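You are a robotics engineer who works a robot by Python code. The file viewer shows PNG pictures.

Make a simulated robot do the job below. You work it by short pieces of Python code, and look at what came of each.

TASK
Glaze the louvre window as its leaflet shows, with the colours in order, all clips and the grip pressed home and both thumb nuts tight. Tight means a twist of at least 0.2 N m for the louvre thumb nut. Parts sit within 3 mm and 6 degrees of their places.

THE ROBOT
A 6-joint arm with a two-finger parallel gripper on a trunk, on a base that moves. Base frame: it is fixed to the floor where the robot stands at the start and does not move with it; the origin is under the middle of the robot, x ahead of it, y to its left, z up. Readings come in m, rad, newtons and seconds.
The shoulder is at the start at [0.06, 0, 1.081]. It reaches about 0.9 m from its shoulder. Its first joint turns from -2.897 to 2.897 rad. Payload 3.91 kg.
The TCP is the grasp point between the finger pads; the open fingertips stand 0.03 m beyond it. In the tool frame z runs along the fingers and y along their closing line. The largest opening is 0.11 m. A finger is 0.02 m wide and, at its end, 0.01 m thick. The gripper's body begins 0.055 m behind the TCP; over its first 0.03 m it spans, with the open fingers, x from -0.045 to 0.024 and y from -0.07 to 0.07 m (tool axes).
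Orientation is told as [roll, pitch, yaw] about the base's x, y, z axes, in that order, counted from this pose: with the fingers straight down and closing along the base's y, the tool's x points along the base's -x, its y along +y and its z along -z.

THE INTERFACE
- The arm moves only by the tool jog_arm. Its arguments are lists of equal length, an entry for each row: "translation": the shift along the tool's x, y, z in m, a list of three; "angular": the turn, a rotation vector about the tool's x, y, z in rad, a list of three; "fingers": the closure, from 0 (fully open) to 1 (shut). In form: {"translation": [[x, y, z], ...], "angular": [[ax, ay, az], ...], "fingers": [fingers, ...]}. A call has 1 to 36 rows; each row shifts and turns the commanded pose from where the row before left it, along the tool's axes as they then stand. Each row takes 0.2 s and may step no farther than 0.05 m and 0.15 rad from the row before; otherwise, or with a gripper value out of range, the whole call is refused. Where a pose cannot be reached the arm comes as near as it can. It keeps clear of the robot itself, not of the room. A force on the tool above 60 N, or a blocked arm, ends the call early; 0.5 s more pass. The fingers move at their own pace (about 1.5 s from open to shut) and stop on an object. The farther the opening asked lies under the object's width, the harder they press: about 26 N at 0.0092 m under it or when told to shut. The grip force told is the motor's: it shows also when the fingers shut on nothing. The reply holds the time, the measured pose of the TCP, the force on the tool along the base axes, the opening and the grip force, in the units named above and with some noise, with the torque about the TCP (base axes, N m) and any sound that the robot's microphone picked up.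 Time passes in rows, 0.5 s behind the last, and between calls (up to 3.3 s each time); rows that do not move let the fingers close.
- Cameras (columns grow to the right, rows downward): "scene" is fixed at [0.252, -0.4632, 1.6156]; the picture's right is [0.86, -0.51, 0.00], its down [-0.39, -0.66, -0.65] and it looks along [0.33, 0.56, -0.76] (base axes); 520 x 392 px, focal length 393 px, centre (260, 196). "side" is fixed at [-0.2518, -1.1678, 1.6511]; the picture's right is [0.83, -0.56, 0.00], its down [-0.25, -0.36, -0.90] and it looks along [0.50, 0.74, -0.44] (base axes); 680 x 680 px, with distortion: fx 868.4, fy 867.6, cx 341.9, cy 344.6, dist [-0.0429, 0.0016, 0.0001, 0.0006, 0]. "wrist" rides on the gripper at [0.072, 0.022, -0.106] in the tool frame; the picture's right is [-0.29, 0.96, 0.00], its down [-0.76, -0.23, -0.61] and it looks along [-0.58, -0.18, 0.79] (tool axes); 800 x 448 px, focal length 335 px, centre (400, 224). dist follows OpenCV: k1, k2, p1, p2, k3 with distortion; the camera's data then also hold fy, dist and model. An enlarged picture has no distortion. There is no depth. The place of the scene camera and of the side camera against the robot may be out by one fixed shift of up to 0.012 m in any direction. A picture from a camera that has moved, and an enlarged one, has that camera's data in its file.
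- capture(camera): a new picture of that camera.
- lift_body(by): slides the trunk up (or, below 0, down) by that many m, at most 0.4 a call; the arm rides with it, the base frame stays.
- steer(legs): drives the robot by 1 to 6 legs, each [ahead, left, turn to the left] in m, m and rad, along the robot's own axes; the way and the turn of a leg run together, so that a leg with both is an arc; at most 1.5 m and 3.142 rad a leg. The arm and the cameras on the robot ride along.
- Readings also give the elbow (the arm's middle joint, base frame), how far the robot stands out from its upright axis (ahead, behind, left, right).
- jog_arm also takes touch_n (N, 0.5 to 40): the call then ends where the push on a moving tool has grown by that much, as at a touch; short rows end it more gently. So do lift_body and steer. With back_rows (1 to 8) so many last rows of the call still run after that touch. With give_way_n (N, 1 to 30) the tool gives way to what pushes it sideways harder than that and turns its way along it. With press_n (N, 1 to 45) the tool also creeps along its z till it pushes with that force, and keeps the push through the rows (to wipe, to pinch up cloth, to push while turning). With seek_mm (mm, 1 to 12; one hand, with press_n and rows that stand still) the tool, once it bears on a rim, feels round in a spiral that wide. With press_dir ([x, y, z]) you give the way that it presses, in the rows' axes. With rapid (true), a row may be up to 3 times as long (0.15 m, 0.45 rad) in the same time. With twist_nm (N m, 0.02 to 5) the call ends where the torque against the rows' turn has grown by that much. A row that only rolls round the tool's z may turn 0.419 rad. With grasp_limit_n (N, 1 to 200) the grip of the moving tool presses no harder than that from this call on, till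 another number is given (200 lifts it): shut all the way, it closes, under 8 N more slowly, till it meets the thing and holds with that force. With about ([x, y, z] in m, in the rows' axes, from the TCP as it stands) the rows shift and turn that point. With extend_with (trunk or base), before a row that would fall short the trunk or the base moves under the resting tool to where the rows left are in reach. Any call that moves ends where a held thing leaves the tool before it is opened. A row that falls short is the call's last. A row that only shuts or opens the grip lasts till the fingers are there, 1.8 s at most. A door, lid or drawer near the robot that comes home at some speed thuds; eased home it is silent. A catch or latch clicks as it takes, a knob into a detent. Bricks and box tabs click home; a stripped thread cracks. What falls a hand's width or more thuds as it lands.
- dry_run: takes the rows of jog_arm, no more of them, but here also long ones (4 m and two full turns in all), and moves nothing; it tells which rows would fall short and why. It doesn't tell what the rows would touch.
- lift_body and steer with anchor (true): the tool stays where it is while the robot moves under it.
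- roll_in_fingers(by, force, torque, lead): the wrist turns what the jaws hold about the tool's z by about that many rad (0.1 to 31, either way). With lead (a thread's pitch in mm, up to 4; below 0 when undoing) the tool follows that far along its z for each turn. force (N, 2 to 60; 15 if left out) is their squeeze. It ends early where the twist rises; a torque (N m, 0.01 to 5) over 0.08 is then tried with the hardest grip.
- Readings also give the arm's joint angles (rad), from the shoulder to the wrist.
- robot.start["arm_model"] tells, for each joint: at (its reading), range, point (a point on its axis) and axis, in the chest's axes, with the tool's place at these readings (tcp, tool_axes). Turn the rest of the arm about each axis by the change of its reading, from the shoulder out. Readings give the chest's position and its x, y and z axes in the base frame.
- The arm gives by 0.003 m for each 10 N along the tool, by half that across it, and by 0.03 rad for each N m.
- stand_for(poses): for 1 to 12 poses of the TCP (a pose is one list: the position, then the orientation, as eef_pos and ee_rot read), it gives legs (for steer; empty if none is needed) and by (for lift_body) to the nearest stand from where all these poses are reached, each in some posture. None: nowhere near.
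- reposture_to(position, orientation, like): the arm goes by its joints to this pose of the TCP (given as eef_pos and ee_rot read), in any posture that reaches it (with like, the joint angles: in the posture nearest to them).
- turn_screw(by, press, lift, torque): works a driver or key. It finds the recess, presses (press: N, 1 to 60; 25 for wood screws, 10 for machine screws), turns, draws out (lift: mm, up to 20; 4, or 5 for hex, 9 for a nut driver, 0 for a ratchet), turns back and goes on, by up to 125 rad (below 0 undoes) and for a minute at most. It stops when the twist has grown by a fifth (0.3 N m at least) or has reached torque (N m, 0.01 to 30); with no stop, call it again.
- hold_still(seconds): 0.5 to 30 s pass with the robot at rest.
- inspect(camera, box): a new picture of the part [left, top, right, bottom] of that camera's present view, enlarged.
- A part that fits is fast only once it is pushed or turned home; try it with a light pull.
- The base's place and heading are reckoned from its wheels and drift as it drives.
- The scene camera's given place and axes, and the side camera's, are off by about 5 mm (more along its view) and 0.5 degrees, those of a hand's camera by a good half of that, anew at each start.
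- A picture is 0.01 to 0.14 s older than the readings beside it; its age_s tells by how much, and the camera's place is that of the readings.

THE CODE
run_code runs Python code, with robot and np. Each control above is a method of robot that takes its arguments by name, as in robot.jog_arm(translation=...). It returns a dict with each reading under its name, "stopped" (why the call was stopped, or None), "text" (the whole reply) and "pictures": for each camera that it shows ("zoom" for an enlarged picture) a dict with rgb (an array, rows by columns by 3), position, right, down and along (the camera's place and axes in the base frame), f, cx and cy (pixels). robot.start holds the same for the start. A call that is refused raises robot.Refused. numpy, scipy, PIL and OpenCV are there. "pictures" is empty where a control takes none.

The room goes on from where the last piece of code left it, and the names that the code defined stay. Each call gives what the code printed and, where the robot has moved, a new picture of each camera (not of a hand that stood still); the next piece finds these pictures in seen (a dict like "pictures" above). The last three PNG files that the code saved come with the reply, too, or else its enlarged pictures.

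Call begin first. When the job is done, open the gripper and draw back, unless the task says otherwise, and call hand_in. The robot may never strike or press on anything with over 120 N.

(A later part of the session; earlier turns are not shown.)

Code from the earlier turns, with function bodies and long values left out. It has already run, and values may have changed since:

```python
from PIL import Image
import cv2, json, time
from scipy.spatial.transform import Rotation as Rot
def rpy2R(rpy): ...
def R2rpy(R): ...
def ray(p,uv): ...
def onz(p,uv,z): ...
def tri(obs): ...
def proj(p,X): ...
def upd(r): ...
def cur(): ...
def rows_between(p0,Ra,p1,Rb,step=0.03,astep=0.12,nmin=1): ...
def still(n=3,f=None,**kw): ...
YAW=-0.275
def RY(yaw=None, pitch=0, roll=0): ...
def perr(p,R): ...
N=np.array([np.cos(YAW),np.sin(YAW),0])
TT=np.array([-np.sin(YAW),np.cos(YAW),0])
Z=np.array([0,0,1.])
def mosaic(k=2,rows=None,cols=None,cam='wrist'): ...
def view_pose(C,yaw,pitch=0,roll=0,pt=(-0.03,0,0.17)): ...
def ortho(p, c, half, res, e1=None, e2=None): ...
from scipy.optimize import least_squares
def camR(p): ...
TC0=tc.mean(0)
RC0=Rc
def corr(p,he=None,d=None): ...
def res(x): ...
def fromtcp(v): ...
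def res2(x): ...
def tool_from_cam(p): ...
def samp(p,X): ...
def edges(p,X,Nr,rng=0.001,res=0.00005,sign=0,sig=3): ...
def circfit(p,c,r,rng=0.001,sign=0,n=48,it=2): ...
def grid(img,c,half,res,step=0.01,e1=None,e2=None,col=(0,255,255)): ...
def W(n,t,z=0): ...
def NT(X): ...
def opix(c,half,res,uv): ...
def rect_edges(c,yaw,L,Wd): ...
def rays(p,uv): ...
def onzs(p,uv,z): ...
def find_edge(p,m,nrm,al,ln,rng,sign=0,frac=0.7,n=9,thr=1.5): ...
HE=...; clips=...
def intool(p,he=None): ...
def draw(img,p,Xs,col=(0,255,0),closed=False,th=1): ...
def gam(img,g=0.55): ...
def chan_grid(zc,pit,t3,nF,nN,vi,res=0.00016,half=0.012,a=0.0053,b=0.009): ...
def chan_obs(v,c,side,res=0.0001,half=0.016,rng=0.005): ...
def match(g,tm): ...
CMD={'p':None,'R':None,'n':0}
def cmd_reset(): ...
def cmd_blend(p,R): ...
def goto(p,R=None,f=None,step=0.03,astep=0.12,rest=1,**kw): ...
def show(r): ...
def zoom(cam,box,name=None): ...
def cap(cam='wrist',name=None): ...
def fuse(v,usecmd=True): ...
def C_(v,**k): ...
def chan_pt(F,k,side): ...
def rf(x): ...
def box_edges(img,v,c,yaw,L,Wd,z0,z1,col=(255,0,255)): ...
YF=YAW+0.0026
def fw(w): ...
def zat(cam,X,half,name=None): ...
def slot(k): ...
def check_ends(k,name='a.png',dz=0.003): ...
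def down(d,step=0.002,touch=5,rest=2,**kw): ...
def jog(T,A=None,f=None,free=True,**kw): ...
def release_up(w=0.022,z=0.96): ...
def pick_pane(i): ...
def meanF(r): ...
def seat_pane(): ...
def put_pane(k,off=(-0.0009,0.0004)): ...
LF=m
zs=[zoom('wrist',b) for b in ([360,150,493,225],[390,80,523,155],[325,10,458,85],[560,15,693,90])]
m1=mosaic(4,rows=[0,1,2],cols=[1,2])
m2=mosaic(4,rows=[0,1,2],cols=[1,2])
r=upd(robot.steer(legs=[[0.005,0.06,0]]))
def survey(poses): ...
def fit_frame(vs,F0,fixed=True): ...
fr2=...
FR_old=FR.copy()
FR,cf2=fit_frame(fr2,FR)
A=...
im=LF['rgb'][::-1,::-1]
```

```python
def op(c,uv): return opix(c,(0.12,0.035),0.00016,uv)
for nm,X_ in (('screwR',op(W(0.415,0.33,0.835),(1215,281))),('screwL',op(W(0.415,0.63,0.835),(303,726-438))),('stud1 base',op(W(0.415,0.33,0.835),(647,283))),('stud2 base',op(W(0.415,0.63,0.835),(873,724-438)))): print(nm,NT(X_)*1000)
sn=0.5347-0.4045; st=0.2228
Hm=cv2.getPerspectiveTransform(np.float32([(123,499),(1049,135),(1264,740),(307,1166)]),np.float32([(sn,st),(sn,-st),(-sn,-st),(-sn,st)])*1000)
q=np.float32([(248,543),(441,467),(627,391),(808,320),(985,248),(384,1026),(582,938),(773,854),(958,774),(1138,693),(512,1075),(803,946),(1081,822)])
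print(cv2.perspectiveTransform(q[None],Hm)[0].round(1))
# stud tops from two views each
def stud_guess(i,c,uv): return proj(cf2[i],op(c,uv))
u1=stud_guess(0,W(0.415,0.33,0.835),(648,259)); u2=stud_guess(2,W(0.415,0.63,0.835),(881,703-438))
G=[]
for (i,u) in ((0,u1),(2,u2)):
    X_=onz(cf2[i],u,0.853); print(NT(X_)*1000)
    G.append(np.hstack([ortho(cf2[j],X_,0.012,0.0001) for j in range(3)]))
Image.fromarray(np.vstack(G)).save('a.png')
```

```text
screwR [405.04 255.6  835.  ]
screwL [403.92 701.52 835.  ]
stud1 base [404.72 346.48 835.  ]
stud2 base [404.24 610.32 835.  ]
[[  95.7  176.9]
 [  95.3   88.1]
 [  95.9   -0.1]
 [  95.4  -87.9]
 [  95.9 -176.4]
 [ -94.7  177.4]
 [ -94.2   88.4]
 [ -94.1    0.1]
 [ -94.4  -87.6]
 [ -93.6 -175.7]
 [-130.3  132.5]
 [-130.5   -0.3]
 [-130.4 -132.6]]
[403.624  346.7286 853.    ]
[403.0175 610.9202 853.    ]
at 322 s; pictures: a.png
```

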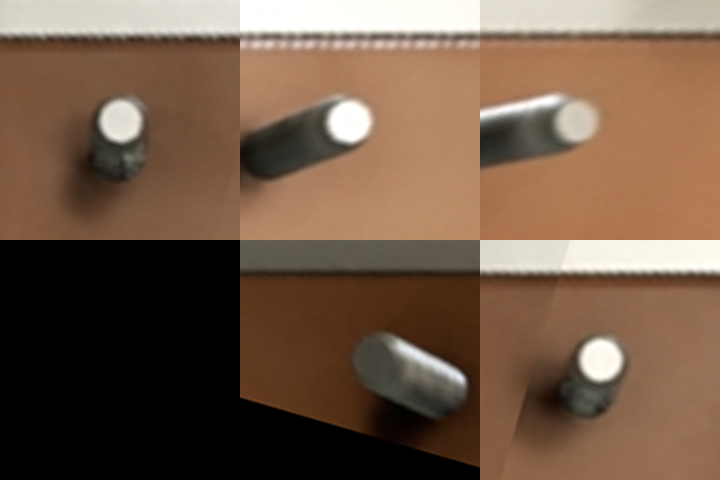

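```python
ZC=0.8018
def fit_clip(vs,c0,L=0.0199,Wd=0.0168,rngs=(0.0025,0.001,0.0005),z=ZC,freeLW=False):
    c=np.array([c0[0],c0[1],z,c0[3]]); lw=np.array([L,Wd])
    for rng in rngs:
        EO=[]
        for ei,(m,nr,al,ln) in enumerate(rect_edges(c,c[3],*lw)):
            for v in vs:
                dv=v['position']-m
                if dv@nr/np.linalg.norm(dv)>-0.01: continue
                e=find_edge(v,m,nr,al,ln,rng,sign=1,frac=0.6)
                if e is not None: EO.append((ei,onzs(v,e,z)))
        def f(x):
            E=rect_edges([x[0],x[1],z],x[2],*(x[3:5] if freeLW else lw))
            return np.concatenate([(P_-E[ei][0])@E[ei][1]/0.0002 for ei,P_ in EO]+[(x[:2]-c0[:2])/0.005,[(x[2]-c0[3])/0.2],(x[3:5]-[L,Wd])/0.005])
        s_=least_squares(f,np.r_[c[:2],c[3],lw],loss='cauchy',x_scale=0.001); c[:2]=s_.x[:2]; c[3]=s_.x[2]
        if freeLW: lw=s_.x[3:5]
    return c,lw,sorted(set(e for e,_ in EO)),len(EO)
goto(W(0.56,0.2,0.97),RY(YF))
tv=survey([(0.52,0.07,0,0.93),(0.53,-0.05,0,0.92),(0.53,-0.03,1.57,0.93),(0.50,0.0,-1.57,0.93),(0.56,0.09,1.57,0.93)])
ct=[C_(v) for v in tv]
for i in range(10):
    c,lw,es,ne=fit_clip(ct,clips[i],freeLW=True); print(i,(NT(c[:3])*1000).round(1),np.degrees(c[3]-YAW).round(1),(lw*1000).round(1),es,ne,(NT(c[:3]-clips[i,:3])*1000).round(1))
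    if i>=3: clips[i]=fit_clip(ct,clips[i])[0]
def foot(img,cc,half,res,c,yaw,w,col):
    e1=np.array([np.cos(yaw),np.sin(yaw),0]); e2=np.array([-e1[1],e1[0],0])
    for sg in (1,-1):
        P_=np.array([c[:3]+a*0.01*e1+sg*(w/2+b)*e2 for a,b in ((1,0),(1,0.0105),(-1,0.0105),(-1,0))])-cc
        uv=np.stack([(-P_@TT+half[0])/res,(-P_@N+half[1])/res],1); cv2.polylines(img,[uv.astype(np.int32)],True,col,1,cv2.LINE_AA)
cc=W(0.52,0.02,ZC); hh=(0.16,0.11); im=gam(ortho(ct[2],cc,hh,0.00022),0.7)
for i in range(2,10):
    foot(im,cc,hh,0.00022,clips[i],clips[i,3],0.023,[(0,255,0),(0,0,255),(255,0,255)][i%3]); P_=clips[i,:3]-cc; cv2.putText(im,str(i),(int((-P_@TT+hh[0])/0.00022)-8,int((-P_@N+hh[1])/0.00022)+8),0,0.9,(255,255,0),2)
Image.fromarray(im).save('a.png')
```

```text
0 [707.  -45.4 801.8] -13.6 [20.3 16.7] [0, 3] 3 [ 0.8  0.  -0.2]
1 [ 711.6 -111.2  801.8] -5.5 [19.9 16.8] [] 0 [0.  0.  0.1]
2 [616.  -67.9 801.8] -16.7 [20.2 17.7] [0, 2] 4 [ 1.1  1.7 -0.2]
3 [517.1   3.5 801.8] -5.3 [20.6 16.9] [0, 1, 2, 3] 7 [0.4 0.8 0.1]
4 [527.5 -43.5 801.8] 36.0 [18.3 16.8] [0, 1, 3] 6 [0.3 0.1 0.2]
5 [525.8 -75.5 801.8] 9.4 [19.9 17.7] [3] 2 [ 0.4 -2.1  0.4]
6 [486.3 -29.3 801.8] 5.8 [21.  15.8] [0, 1, 2, 3] 7 [0.4 0.2 0.2]
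7 [476.5   5.3 801.8] 31.6 [18.3 16.5] [0, 1, 2, 3] 6 [0.3 0.3 0.1]
8 [468.2  49.5 801.8] -10.6 [20.5 15.7] [0, 1, 2, 3] 6 [0.3 0.3 0.2]
9 [478.7 132.  801.8] 78.0 [20.3 17. ] [0, 3] 2 [0.6 0.7 0.2]
at 342 s; pictures: scene, wrist, side, a.png
```

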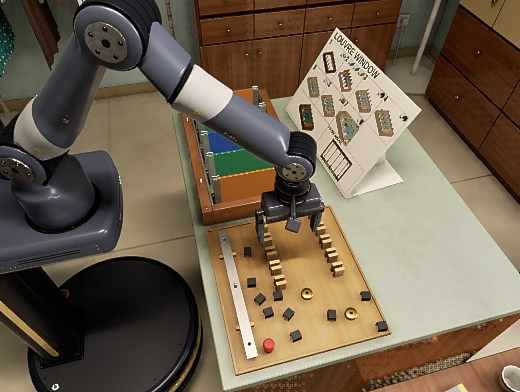

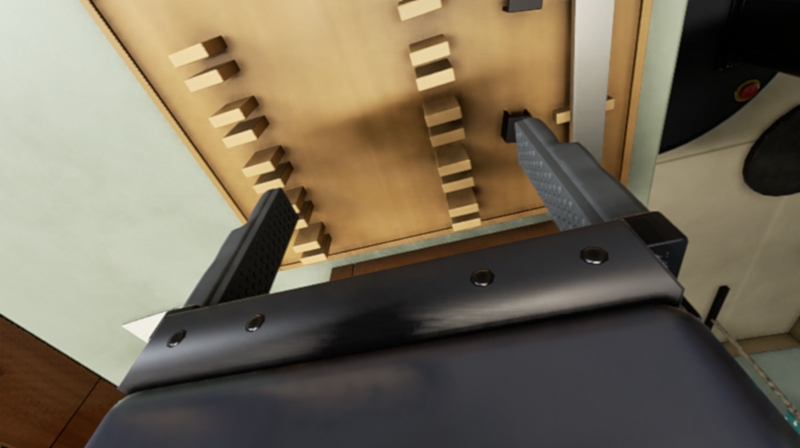

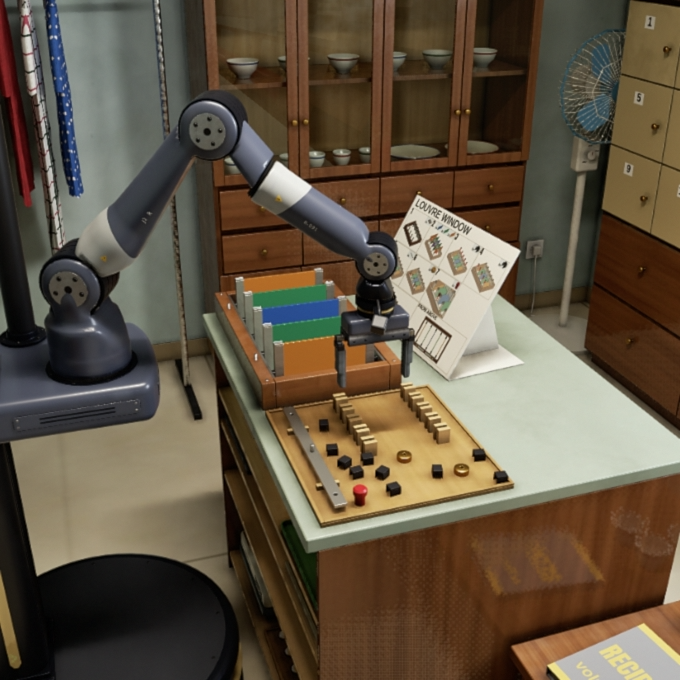

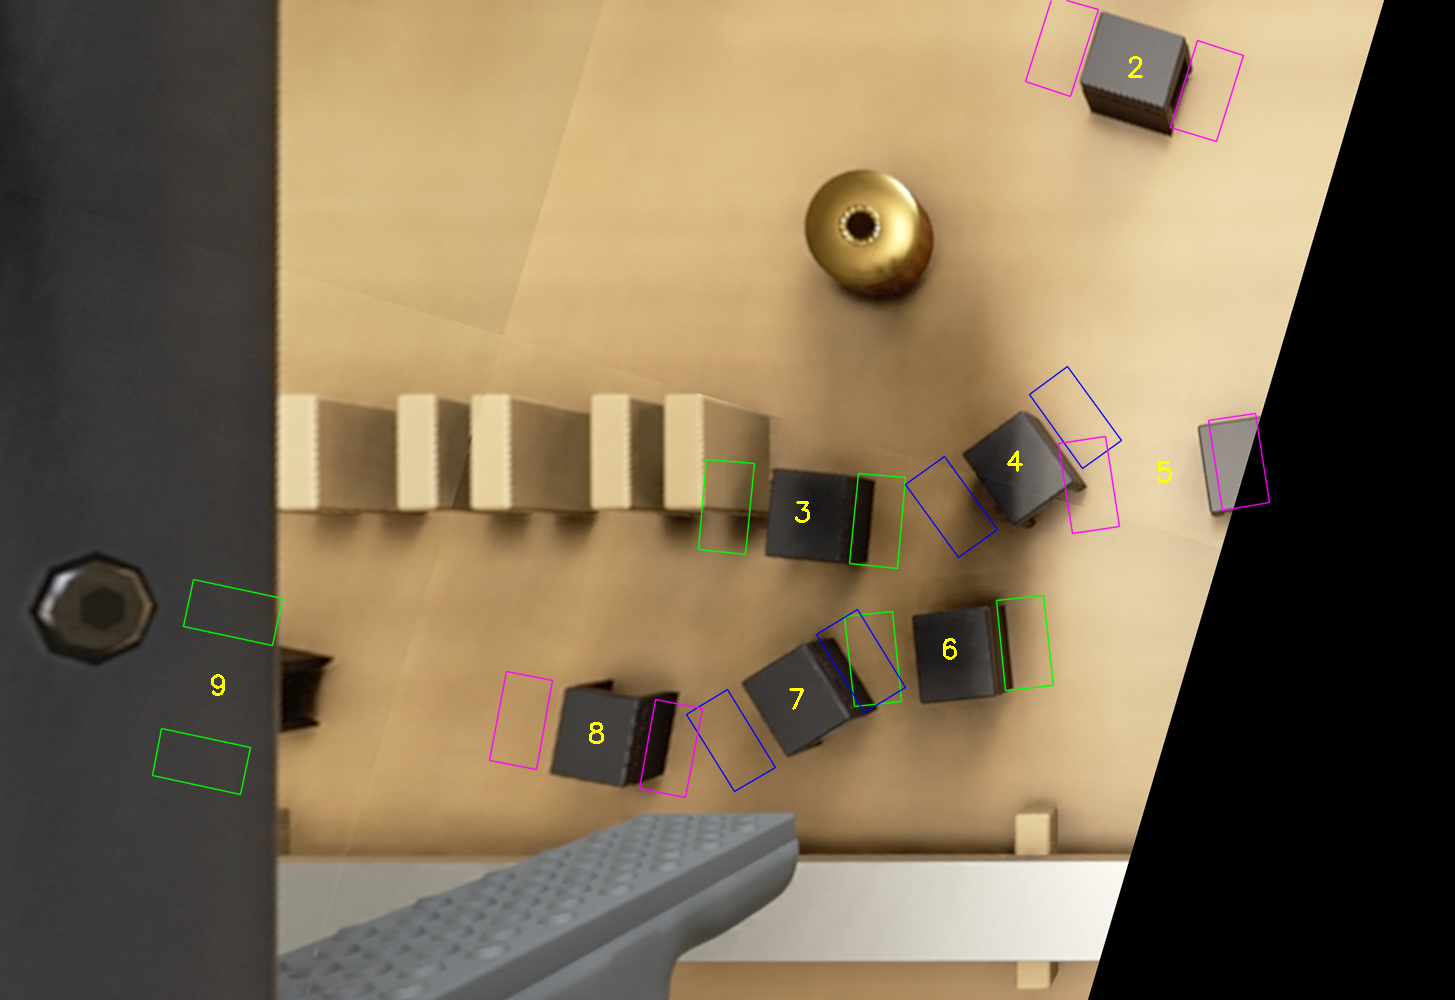

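```python
clips[5,:3]=W(0.5268,-0.0925,ZC); clips[5]=fit_clip(ct,clips[5])[0]
clips[2,3]=YAW+np.radians(73); clips[2]=fit_clip(ct,clips[2])[0]
print(np.c_[NT(clips[:,:3])*1000,np.degrees(clips[:,3]-YAW)].round(1))
def zw(X,half=70):
    """zoom of the wrist camera round a world point, by the commanded pose"""
    Rn=CMD['R']@Rot.from_rotvec(HE[3:6]).as_matrix()@RC0
    b=dict(position=CMD['p']+CMD['R']@(TC0+HE[:3]),right=Rn[:,0],down=Rn[:,1],along=Rn[:,2],f=335.3,cx=400,cy=224)
    uv=proj(b,X); hy=half*448/800
    x0=int(np.clip(uv[0]-half,0,800-2*half)); y0=int(np.clip(uv[1]-hy,0,448-2*hy))
    return zoom('wrist',[x0,y0,x0+2*half,y0+2*hy])
def CC(v):
    """camera placed by the commanded pose (z and tilt blended with the readings)"""
    q=fuse(v); p=q['tcp'].copy(); R=q['toolR']; p[:2]=v['cp'][:2]; Rn=R@RC0
    q.update(position=p+R@TC0,tcp=p); return corr(q)
OUT=[]
def flush(name='a.png',cols=2):
    if not OUT: Image.new('RGB',(8,8)).save(name); return
    h=max(i.shape[0] for i in OUT); w=max(i.shape[1] for i in OUT); L=[np.pad(i,((0,h-i.shape[0]),(0,w-i.shape[1]),(0,0))) for i in OUT]
    cols=min(cols,len(L))
    while len(L)%cols: L.append(np.zeros((h,w,3),np.uint8))
    Image.fromarray(np.vstack([np.hstack(L[i:i+cols]) for i in range(0,len(L),cols)])).save(name); OUT.clear()
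def crop(im,v,X,hw=200,hh=170):
    u=proj(v,X); x=int(np.clip(u[0]-hw,0,im.shape[1]-2*hw)); y=int(np.clip(u[1]-hh,0,im.shape[0]-2*hh)); return im[y:y+2*hh,x:x+2*hw]
def rect_pts(c,yaw,L,Wd):
    e1=np.array([np.cos(yaw),np.sin(yaw),0]); e2=np.array([-e1[1],e1[0],0]); return [np.array(c[:3])+a*e1*L/2+b*e2*Wd/2 for a,b in ((1,1),(1,-1),(-1,-1),(-1,1))]
def look_clip(i,dyaw=0):
    c=clips[i]
    r=goto([c[0],c[1],0.90],RY(c[3]+dyaw),f=fw(0.055)); assert not r['stopped']
    r=goto([c[0],c[1],0.865],step=0.012); assert not r['stopped']
    v=CC(zw(c[:3],90)); c2,lw,es,ne=fit_clip([v],c,rngs=(0.003,0.001,0.0005))
    print('clip',i,'shift',(NT(c2[:3]-c[:3])*1000).round(2),'dyaw',np.degrees(c2[3]-c[3]).round(2),es)
    im=gam(v['rgb'],0.6); draw(im,v,rect_pts(c2,c2[3],0.0199,0.0168),(0,255,0),True); OUT.append(crop(im,v,c2[:3]))
    clips[i]=c2; return len(es)>=2
goto(W(0.50,0.05,0.93),RY(YF))
look_clip(8); flush()
```

```text
[[ 706.2  -45.4  802.   -12.4]
 [ 711.6 -111.2  801.7   -5.5]
 [ 617.7  -67.9  801.8   73. ]
 [ 517.     3.6  801.8   -5.3]
 [ 528.3  -42.9  801.8   35.8]
 [ 529.   -92.1  801.8    8.8]
 [ 486.8  -28.8  801.8    6.1]
 [ 475.8    4.9  801.8   31.5]
 [ 468.4   48.9  801.8  -10.6]
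 [ 478.9  132.2  801.8   78. ]]
clip 8 shift [-0.66  1.02  0.  ] dyaw 0.14 [0, 3]
at 347 s; pictures: scene, wrist, side, a.png
```

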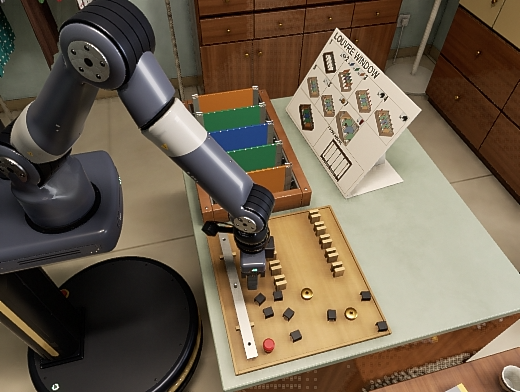

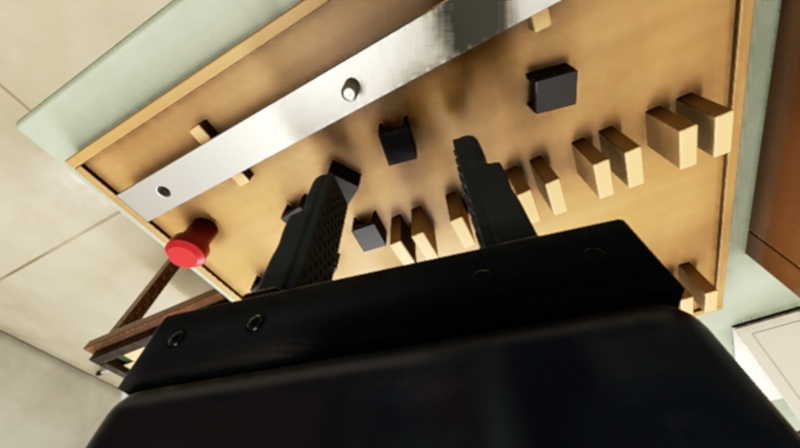

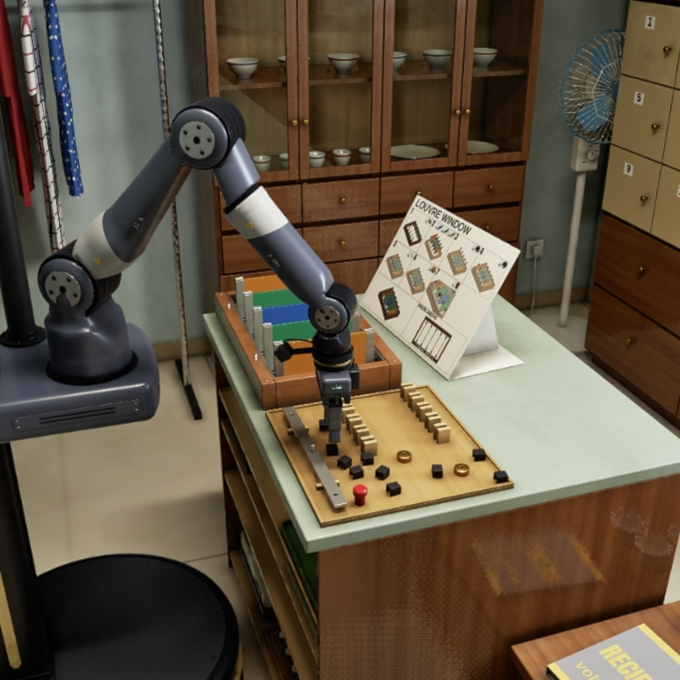

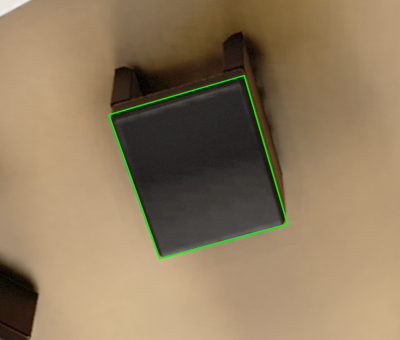

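```python
def tool_zoom(pt,half=70):
    X=CMD['p']+CMD['R']@np.array(pt); z=zw(X,half); return z,intool(z)
def grab_clip(i,dyaw=0,w=0.0235,zt=0.8205):
    c=clips[i]
    r=goto([c[0],c[1],0.85],RY(c[3]+dyaw),f=fw(w),step=0.01); r=still(2)
    r=down(0.85-zt,0.003,4); show(r)
    if r['stopped']: return False
    r=still(1,f=1.0,free=False); r=still(3,free=False); show(r)
    r=goto([c[0],c[1],0.85],step=0.008); r=goto([c[0],c[1],0.96],step=0.025); show(r)
    z,q=tool_zoom([0,0,0.022],67); im=gam(z['rgb'],0.5)
    zz=zt-ZC
    draw(im,q,[[0.01,0.0084,zz],[0.01,-0.0084,zz],[-0.01,-0.0084,zz]],(0,255,0)); draw(im,q,[[0.01,0.0084,zz+0.0165],[0.01,-0.0084,zz+0.0165]],(0,255,0))
    OUT.append(crop(im,q,np.array([0.005,0,0.025])))
    return 0.013<r['grip_width']<0.022
ok=grab_clip(8); print(ok); flush()
```

```text
ntz [467.7  50.1 819.6] cmd [467.7  50.  820.4] rpy [ 0.001  0.    -0.186] F [0.2 0.1 0.1] T [ 0.01 -0.01  0.  ] w 0.0233 gf 0.1 stop None 
ntz [467.9  49.9 819.8] cmd [467.7  50.  820.4] rpy [ 0.001  0.002 -0.184] F [-0.4  0.1  0.3] T [-0.01  0.01 -0.02] w 0.0162 gf 26.1 stop None 
ntz [466.9  52.  961.4] cmd [467.7  50.  960.1] rpy [ 0.001  0.002 -0.186] F [ 0.1  0.1 -0.1] T [ 0.   -0.01 -0.03] w 0.0162 gf 25.7 stop None 
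True
at 355 s; pictures: scene, wrist, side, a.png
```

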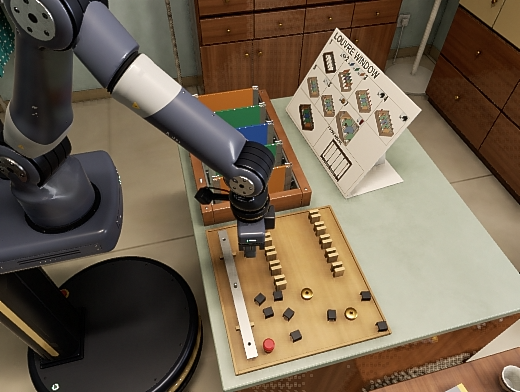

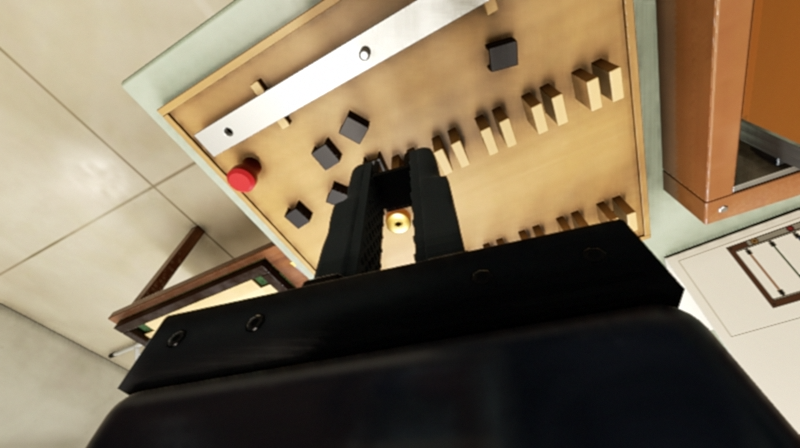

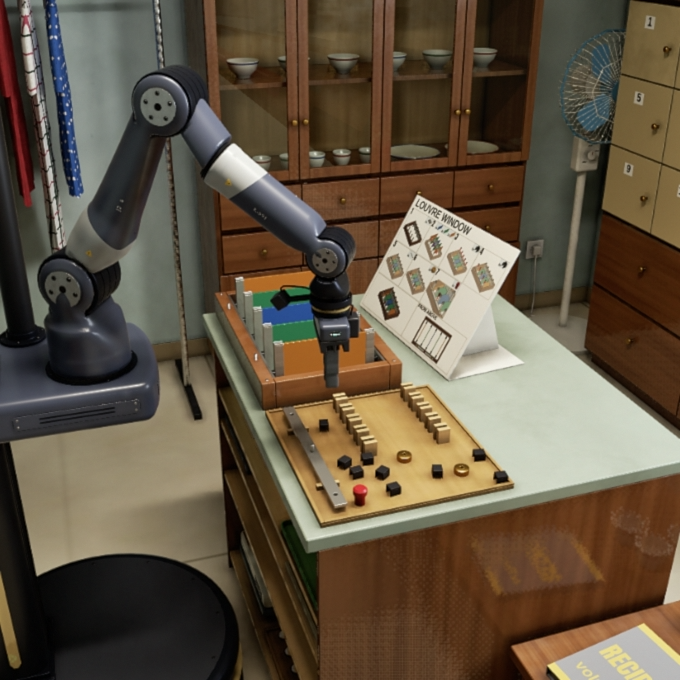

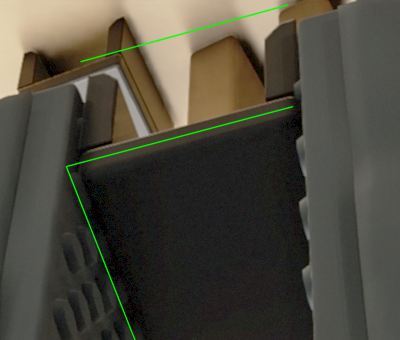

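```python
def clip_tgt(k,side): return chan_pt(FR,k,side)-side*N*0.0086
def chan_rect(k,side): return rect_pts(chan_pt(FR,k,side)-side*N*0.0088,YAW+FR[2],0.0184,0.0104)
def fixed_views(X,cams=('scene','side'),hw=200,hh=170):
    for cam in cams:
        z=zat(cam,X,43 if cam=='scene' else 56); im=gam(z['rgb'],0.75); h,w=im.shape[:2]
        OUT.append(im[h//2-hh:h//2+hh,w//2-hw:w//2+hw])
k,side=4,1; tg=clip_tgt(k,side); YF=YAW+0.002
goto(W(0.55,0.30,0.97),RY(YF))
r=goto([tg[0],tg[1],0.97]); r=goto([tg[0],tg[1],0.95],step=0.01); show(r)
z=zw(tg+Z*0.01,90); v=CC(z); im=gam(v['rgb'],0.6); draw(im,v,chan_rect(k,side),(255,0,255),True); OUT.append(crop(im,v,tg+Z*0.012))
r=goto([tg[0],tg[1],0.927],step=0.006); show(r)
z=zw(tg,67); v=CC(z); im=gam(v['rgb'],0.6); draw(im,v,chan_rect(k,side),(255,0,255),True); OUT.append(crop(im,v,tg-N*0.005))
fixed_views(tg); flush(cols=4)
```

```text
ntz [629.5 655.4 949.8] cmd [629.3 654.9 950. ] rpy [-0.001  0.    -0.001] F [-0.4  0.9  0.1] T [ 0.05 -0.01  0.02] w 0.0162 gf 26.1 stop None 
ntz [628.3 655.9 929. ] cmd [629.3 655.  927.1] rpy [-0.001  0.    -0.001] F [ 0.2 -0.4 -0.3] T [ 0.   -0.01 -0.03] w 0.0162 gf 26.2 stop None
at 364 s; pictures: scene, wrist, side, a.png
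```

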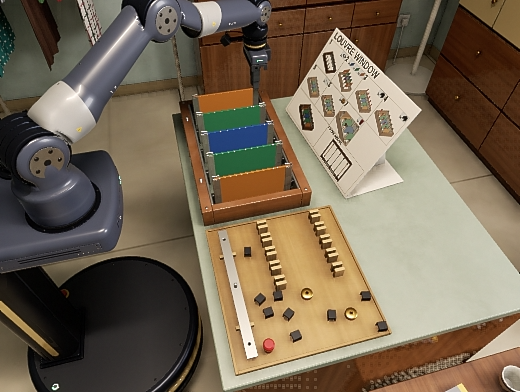

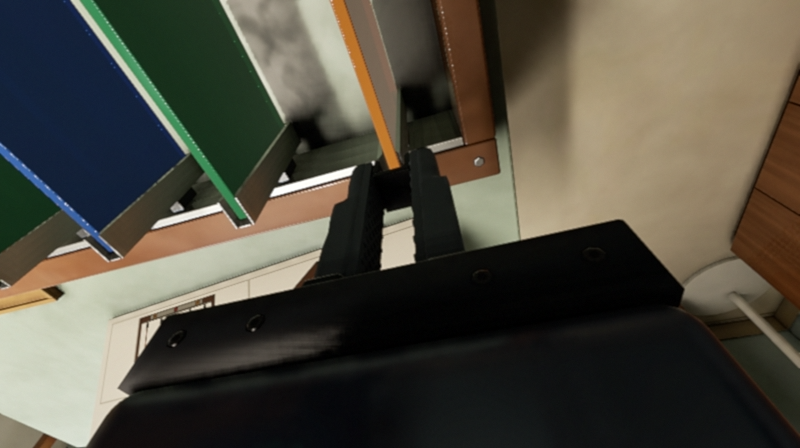

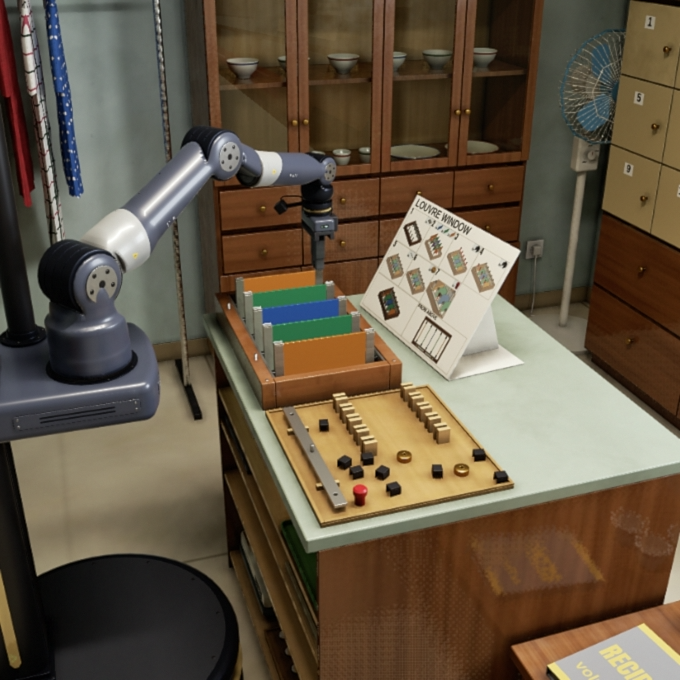

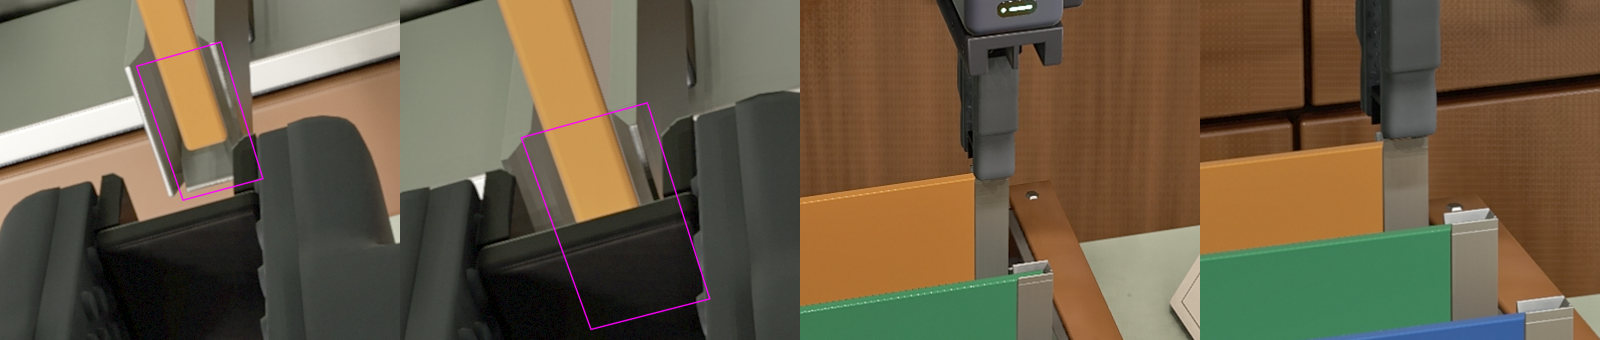

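```python
def look_chan(k,side,tg,off=0.017,z=0.932):
    r=goto(np.r_[(tg+N*off)[:2],z],RY(YF),step=0.01)
    v=CC(zw(tg,67)); c=tg.copy()
    o=chan_obs(v,c,side,half=0.0135,rng=0.004)
    im=gam(ortho(v,c,0.014,0.00008),0.7).copy()
    def px(X): P_=X-c; return (int(round((-P_@TT+0.014)/0.00008)),int(round((-P_@N+0.014)/0.00008)))
    for g_ in np.arange(-10,11,2):
        cv2.line(im,(px(c+TT*g_/1000)[0],0),(px(c+TT*g_/1000)[0],10 if g_ else 25),(0,255,0)); cv2.line(im,(0,px(c+N*g_/1000)[1]),(10 if g_ else 25,px(c+N*g_/1000)[1]),(0,255,0))
    t2=None
    if o:
        b=onz(v,o[0],c[2]); t2=b-side*N*0.0086
        cv2.polylines(im,[np.array([px(x) for x in rect_pts(b-side*N*0.0088,YF,0.0176,0.0104)])],True,(255,0,255),1)
        print('channel off by',(NT(t2-tg)*1000).round(2),np.round(o[1:],4))
    OUT.append(im); return t2,v
t2,v=look_chan(k,side,tg); OUT.append(gam(v['rgb'],0.7)); flush()
```

```text
channel off by [ 0.24 -1.92  0.  ] [1.7844 1.4534 0.0105]
at 365 s; pictures: scene, wrist, side, a.png
```

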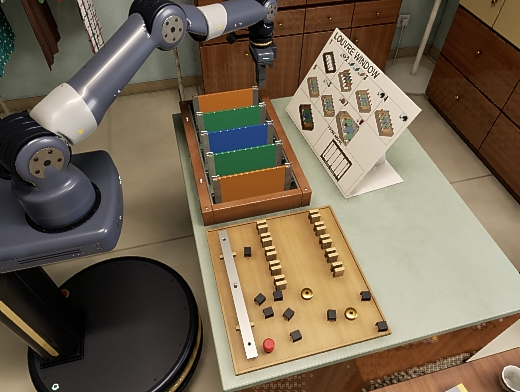

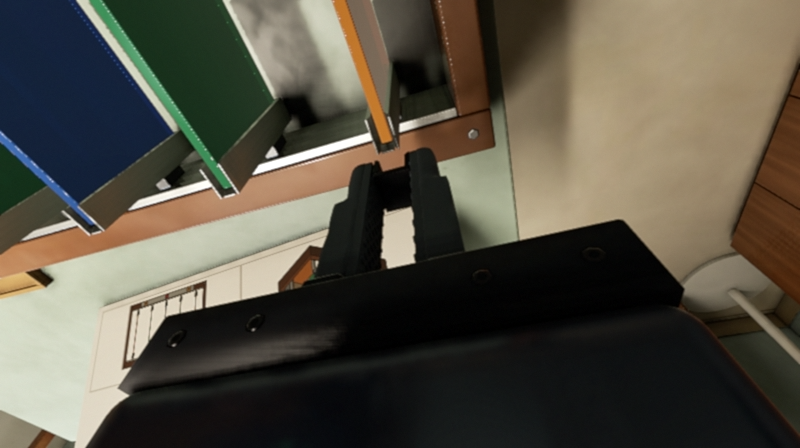

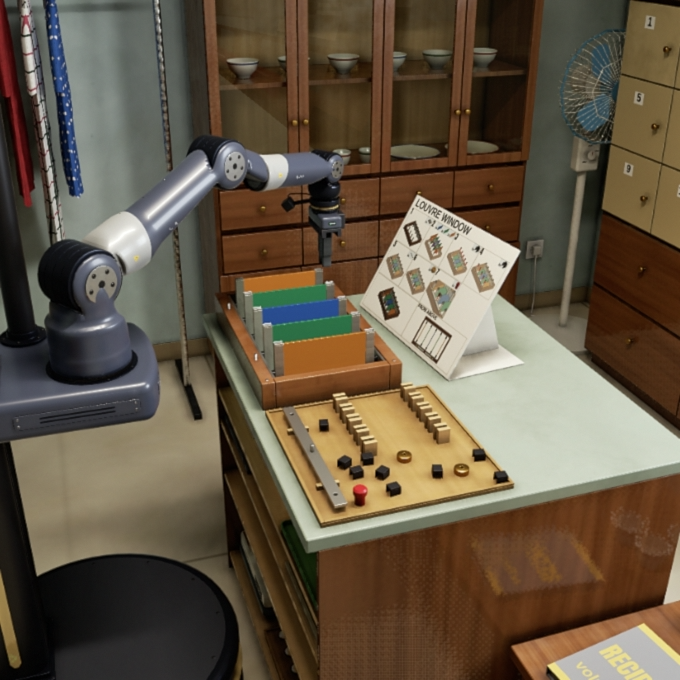

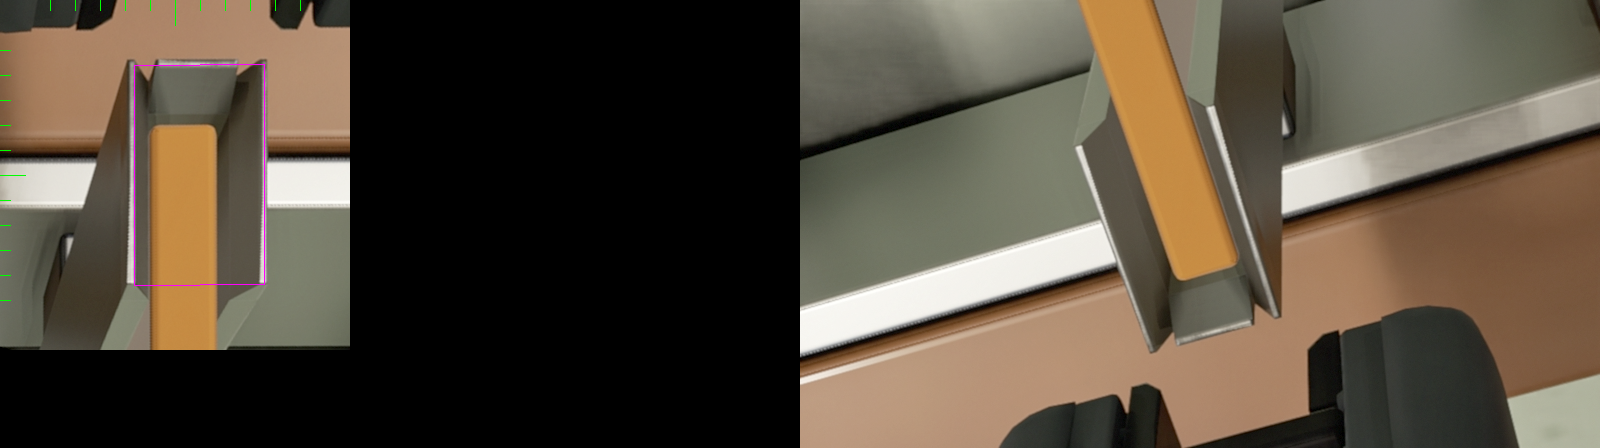

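```python
q=intool(v['raw'] if 'raw' in v else v)
for zz in (0.0327,0.0337,0.0347): print(zz,[(onz(q,u,zz)*1000).round(2) for u in ((333,387),(538,331),(360,391),(509,349))])
t2=t2+TT*0.00015
r=goto([t2[0],t2[1],0.927],step=0.008); show(r)
z=zw(tg,67); OUT.append(crop(gam(z['rgb'],0.6),CC(z),tg-N*0.005))
r=down(0.02,0.001,5); show(r); r=still(4,free=False); print(meanF(r))
z=zw(tg,67); OUT.append(crop(gam(z['rgb'],0.6),CC(z),tg-N*0.005))
fixed_views(tg); flush(cols=4)
```

```text
0.0327 [array([ 9.73, -7.55, 32.7 ]), array([ 9.75,  8.84, 32.7 ]), array([ 8.82, -5.66, 32.7 ]), array([ 8.95,  6.33, 32.7 ])]
0.0337 [array([ 9.27, -7.77, 33.7 ]), array([ 9.29,  8.74, 33.7 ]), array([ 8.35, -5.87, 33.7 ]), array([ 8.48,  6.21, 33.7 ])]
0.0347 [array([ 8.81, -7.99, 34.7 ]), array([ 8.82,  8.63, 34.7 ]), array([ 7.88, -6.08, 34.7 ]), array([ 8.01,  6.09, 34.7 ])]
ntz [629.5 653.4 926.6] cmd [629.6 653.2 927. ] rpy [-0.001  0.    -0.001] F [-0.8 -0.   0.7] T [-0.01 -0.01  0.02] w 0.0162 gf 26.3 stop None 
ntz [628.9 653.8 914.7] cmd [629.6 653.2 914.7] rpy [-0.001  0.004 -0.001] F [-3.2  0.2  0.8] T [0.   0.09 0.  ] w 0.0162 gf 26.3 stop touch ['heard: snap']
[-4.6579 -1.6467  1.34  ]
at 371 s; pictures: scene, wrist, side, a.png
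```

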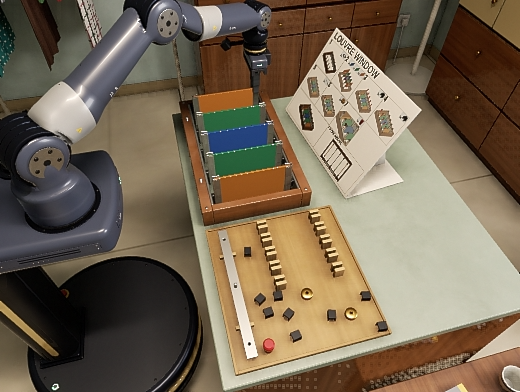

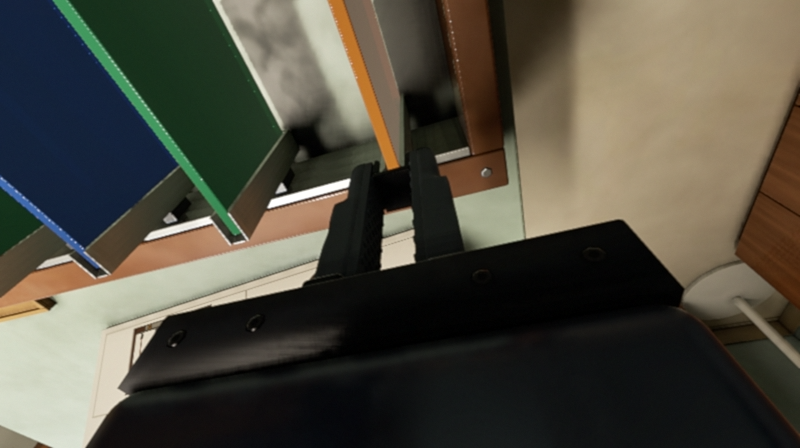

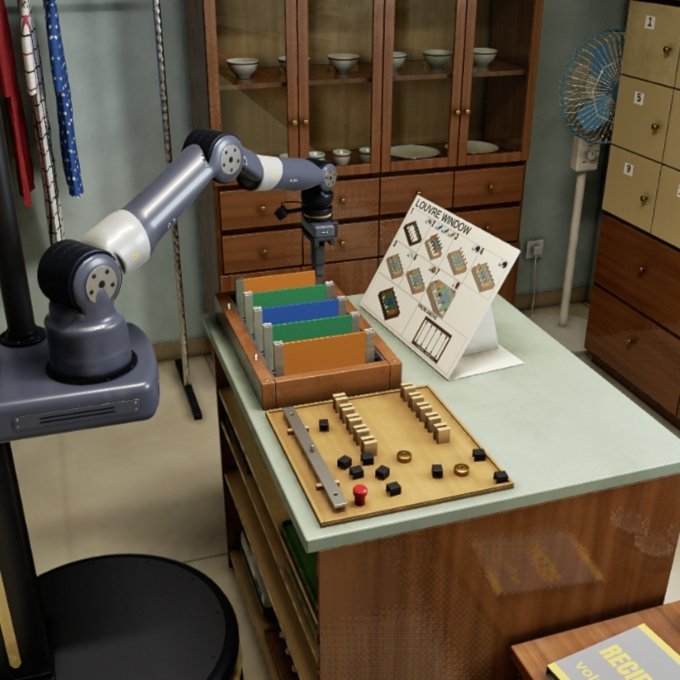

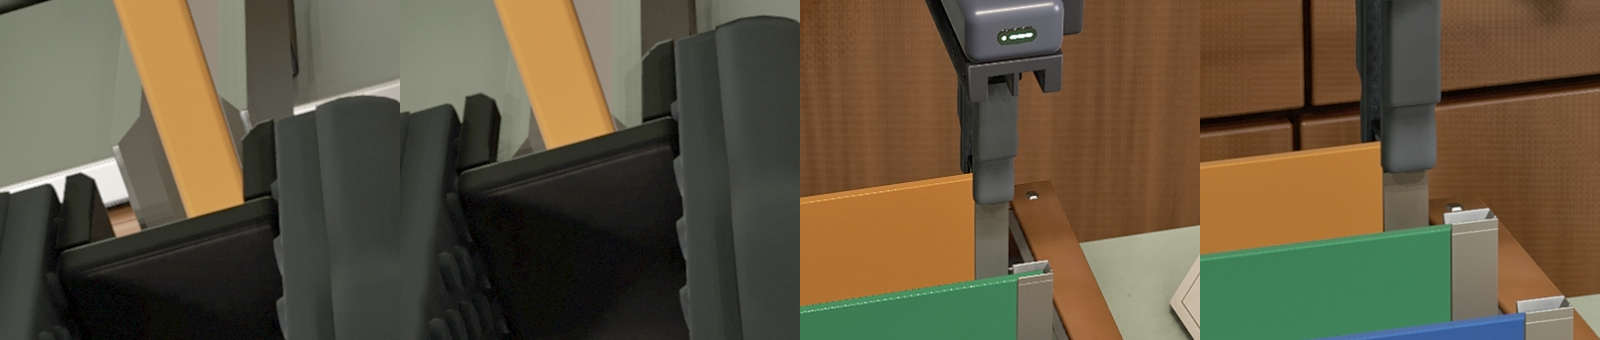

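```python
r=goto(CMD['p']+W(-0.0007,-0.0002),free=False,rest=4); show(r); print(meanF(r))
for j in range(8):
    r=jog([[0,0,0.001]]+[[0,0,0]]*3,free=False); show(r); F=meanF(r); print(F)
    if F[2]>14: break
z=zw(tg,67); OUT.append(crop(gam(z['rgb'],0.6),CC(z),tg-N*0.005))
fixed_views(tg); flush(cols=4)
```

```text
ntz [628.9 653.8 914.7] cmd [628.9 653.  914.7] rpy [-0.001  0.004 -0.001] F [-1.8 -0.8 -0.5] T [-0.02  0.1  -0.01] w 0.0162 gf 25.8 stop None 
[-2.3639 -0.3864  0.83  ]
ntz [628.9 653.8 914.7] cmd [628.9 653.  913.7] rpy [-0.001  0.002 -0.001] F [-2.8  0.   1.6] T [ 0.02  0.12 -0.01] w 0.0162 gf 26.3 stop None 
[-2.2679 -0.0269  2.48  ]
ntz [628.9 653.8 914.7] cmd [628.9 653.  912.7] rpy [-0.001  0.002 -0.001] F [-2.9  0.   4.2] T [ 0.02  0.09 -0.01] w 0.0162 gf 26.9 stop None 
[-3.0095  0.0237  4.23  ]
ntz [628.8 653.8 914.7] cmd [628.9 653.  911.7] rpy [-0.001  0.002 -0.001] F [-2.6  0.1  6.1] T [-0.02  0.16 -0.02] w 0.0162 gf 26.0 stop None 
[-2.9056 -0.5289  6.02  ]
ntz [628.8 653.8 914.7] cmd [628.9 653.  910.7] rpy [-0.001  0.002 -0.001] F [-3.7 -1.5  8.2] T [-0.05  0.11  0.01] w 0.0162 gf 26.0 stop None 
[-3.1906 -0.734   7.6   ]
ntz [628.8 653.8 914.7] cmd [628.9 653.  909.7] rpy [-0.002  0.    -0.003] F [-3.8 -2.3  9.6] T [-0.05  0.13 -0.02] w 0.0162 gf 25.8 stop None 
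[-3.2734 -1.2873 10.03  ]
ntz [628.8 653.8 914.7] cmd [628.9 653.  908.7] rpy [-0.002  0.    -0.003] F [-3.5 -1.  11.2] T [-0.06  0.17 -0.01] w 0.0162 gf 25.9 stop None 
[-3.8896 -1.5339 11.29  ]
ntz [628.8 653.8 914.7] cmd [628.9 653.  907.7] rpy [ 0.     0.    -0.003] F [-4.6 -1.9 14.4] T [-0.06  0.15  0.01] w 0.0162 gf 26.5 stop None 
[-4.0153 -1.3095 14.65  ]
at 378 s; pictures: scene, wrist, side, a.png
```

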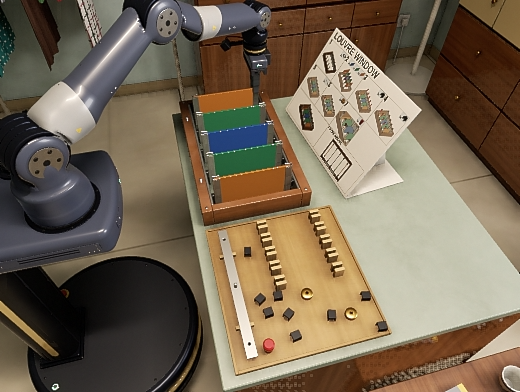

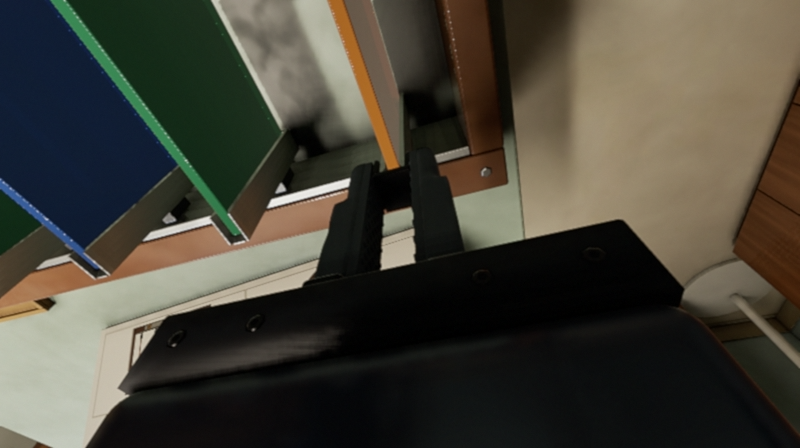

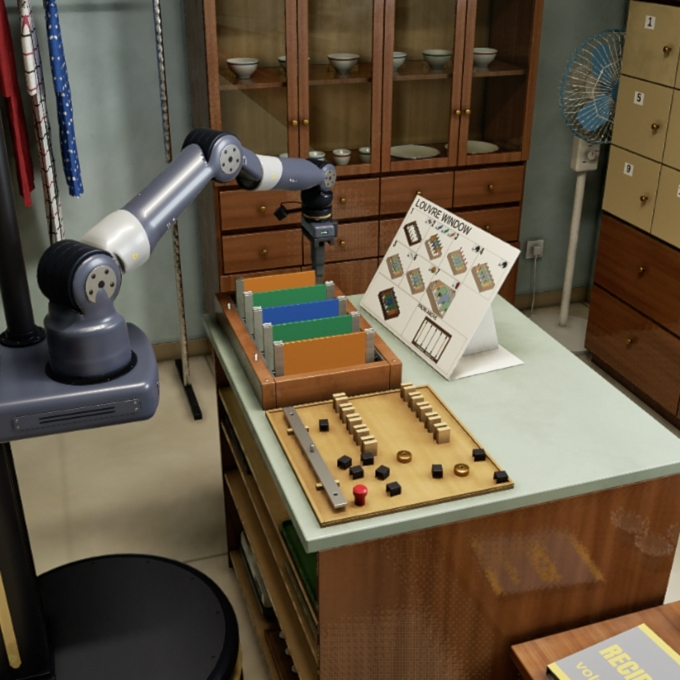

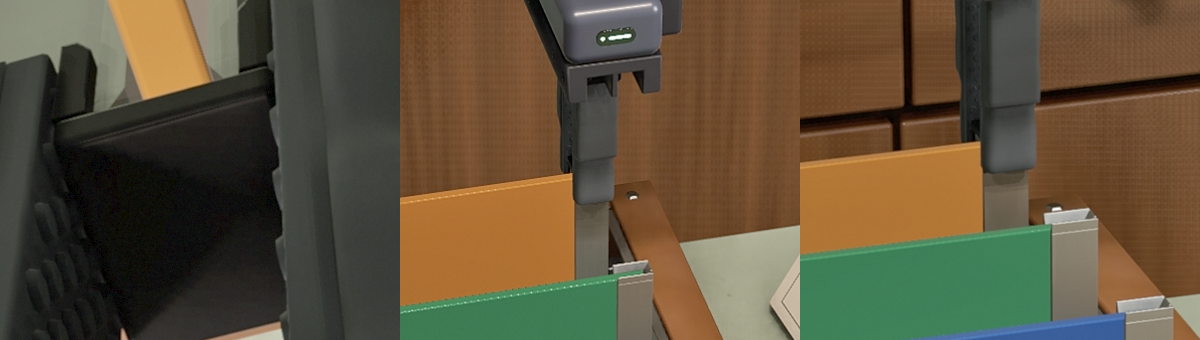

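```python
r=goto([*CMD['p'][:2],0.9147],free=False,rest=3); show(r); print(meanF(r))
for j in range(3):
    r=jog([[0,0,-0.001]]+[[0,0,0]]*3,free=False); show(r); F=meanF(r); print(F)
    if F[2]<-3.5: break
r=goto([*CMD['p'][:2],0.9143],free=False,rest=2)
r=still(1,f=fw(0.035),free=False); r=still(2,free=False); show(r)
r=goto([*CMD['p'][:2],0.96],step=0.012); show(r)
z=zw(tg,67); OUT.append(crop(gam(z['rgb'],0.6),CC(z),tg))
for cam in ('scene','side'):
    z=zat(cam,tg,22 if cam=='scene' else 28); im=gam(z['rgb'],0.6); OUT.append(cv2.resize(im,(int(im.shape[1]*440/im.shape[0]),440)))
flush(cols=3)
```

```text
ntz [628.8 653.7 914.7] cmd [628.9 653.  914.7] rpy [ 0.     0.002 -0.003] F [-0.8  2.7  3.2] T [0.09 0.06 0.  ] w 0.0162 gf 26.1 stop None 
[-1.1783  2.1508  1.89  ]
ntz [628.9 653.8 914.7] cmd [628.9 653.  915.7] rpy [-0.001  0.004 -0.001] F [-2.6  1.1  0.9] T [0.05 0.09 0.01] w 0.0162 gf 26.2 stop None 
[-2.2211  0.8384  0.1   ]
ntz [628.9 653.8 914.7] cmd [628.9 653.  916.7] rpy [-0.002  0.004 -0.001] F [-1.4  0.5 -4.5] T [ 0.03  0.05 -0.02] w 0.0162 gf 26.1 stop None 
[-2.0481  0.4092 -3.49  ]
ntz [628.9 653.8 914.7] cmd [628.9 653.  917.7] rpy [-0.002  0.004 -0.001] F [-2.3  1.  -4.7] T [0.03 0.09 0.02] w 0.0162 gf 25.6 stop None 
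[-2.1261  0.9067 -4.59  ]
ntz [629.  654.2 913.1] cmd [628.9 653.  914.3] rpy [-0.002  0.003  0.006] F [-0.2  0.2 -0.1] T [ 0.    0.   -0.01] w 0.0351 gf 0.1 stop None 
ntz [629.1 653.4 960. ] cmd [628.9 653.  960. ] rpy [-0.002  0.003  0.006] F [ 0.5 -0.8  0.5] T [ 0.   -0.01 -0.02] w 0.0351 gf 0.1 stop None
at 385 s; pictures: scene, wrist, side, a.png
```

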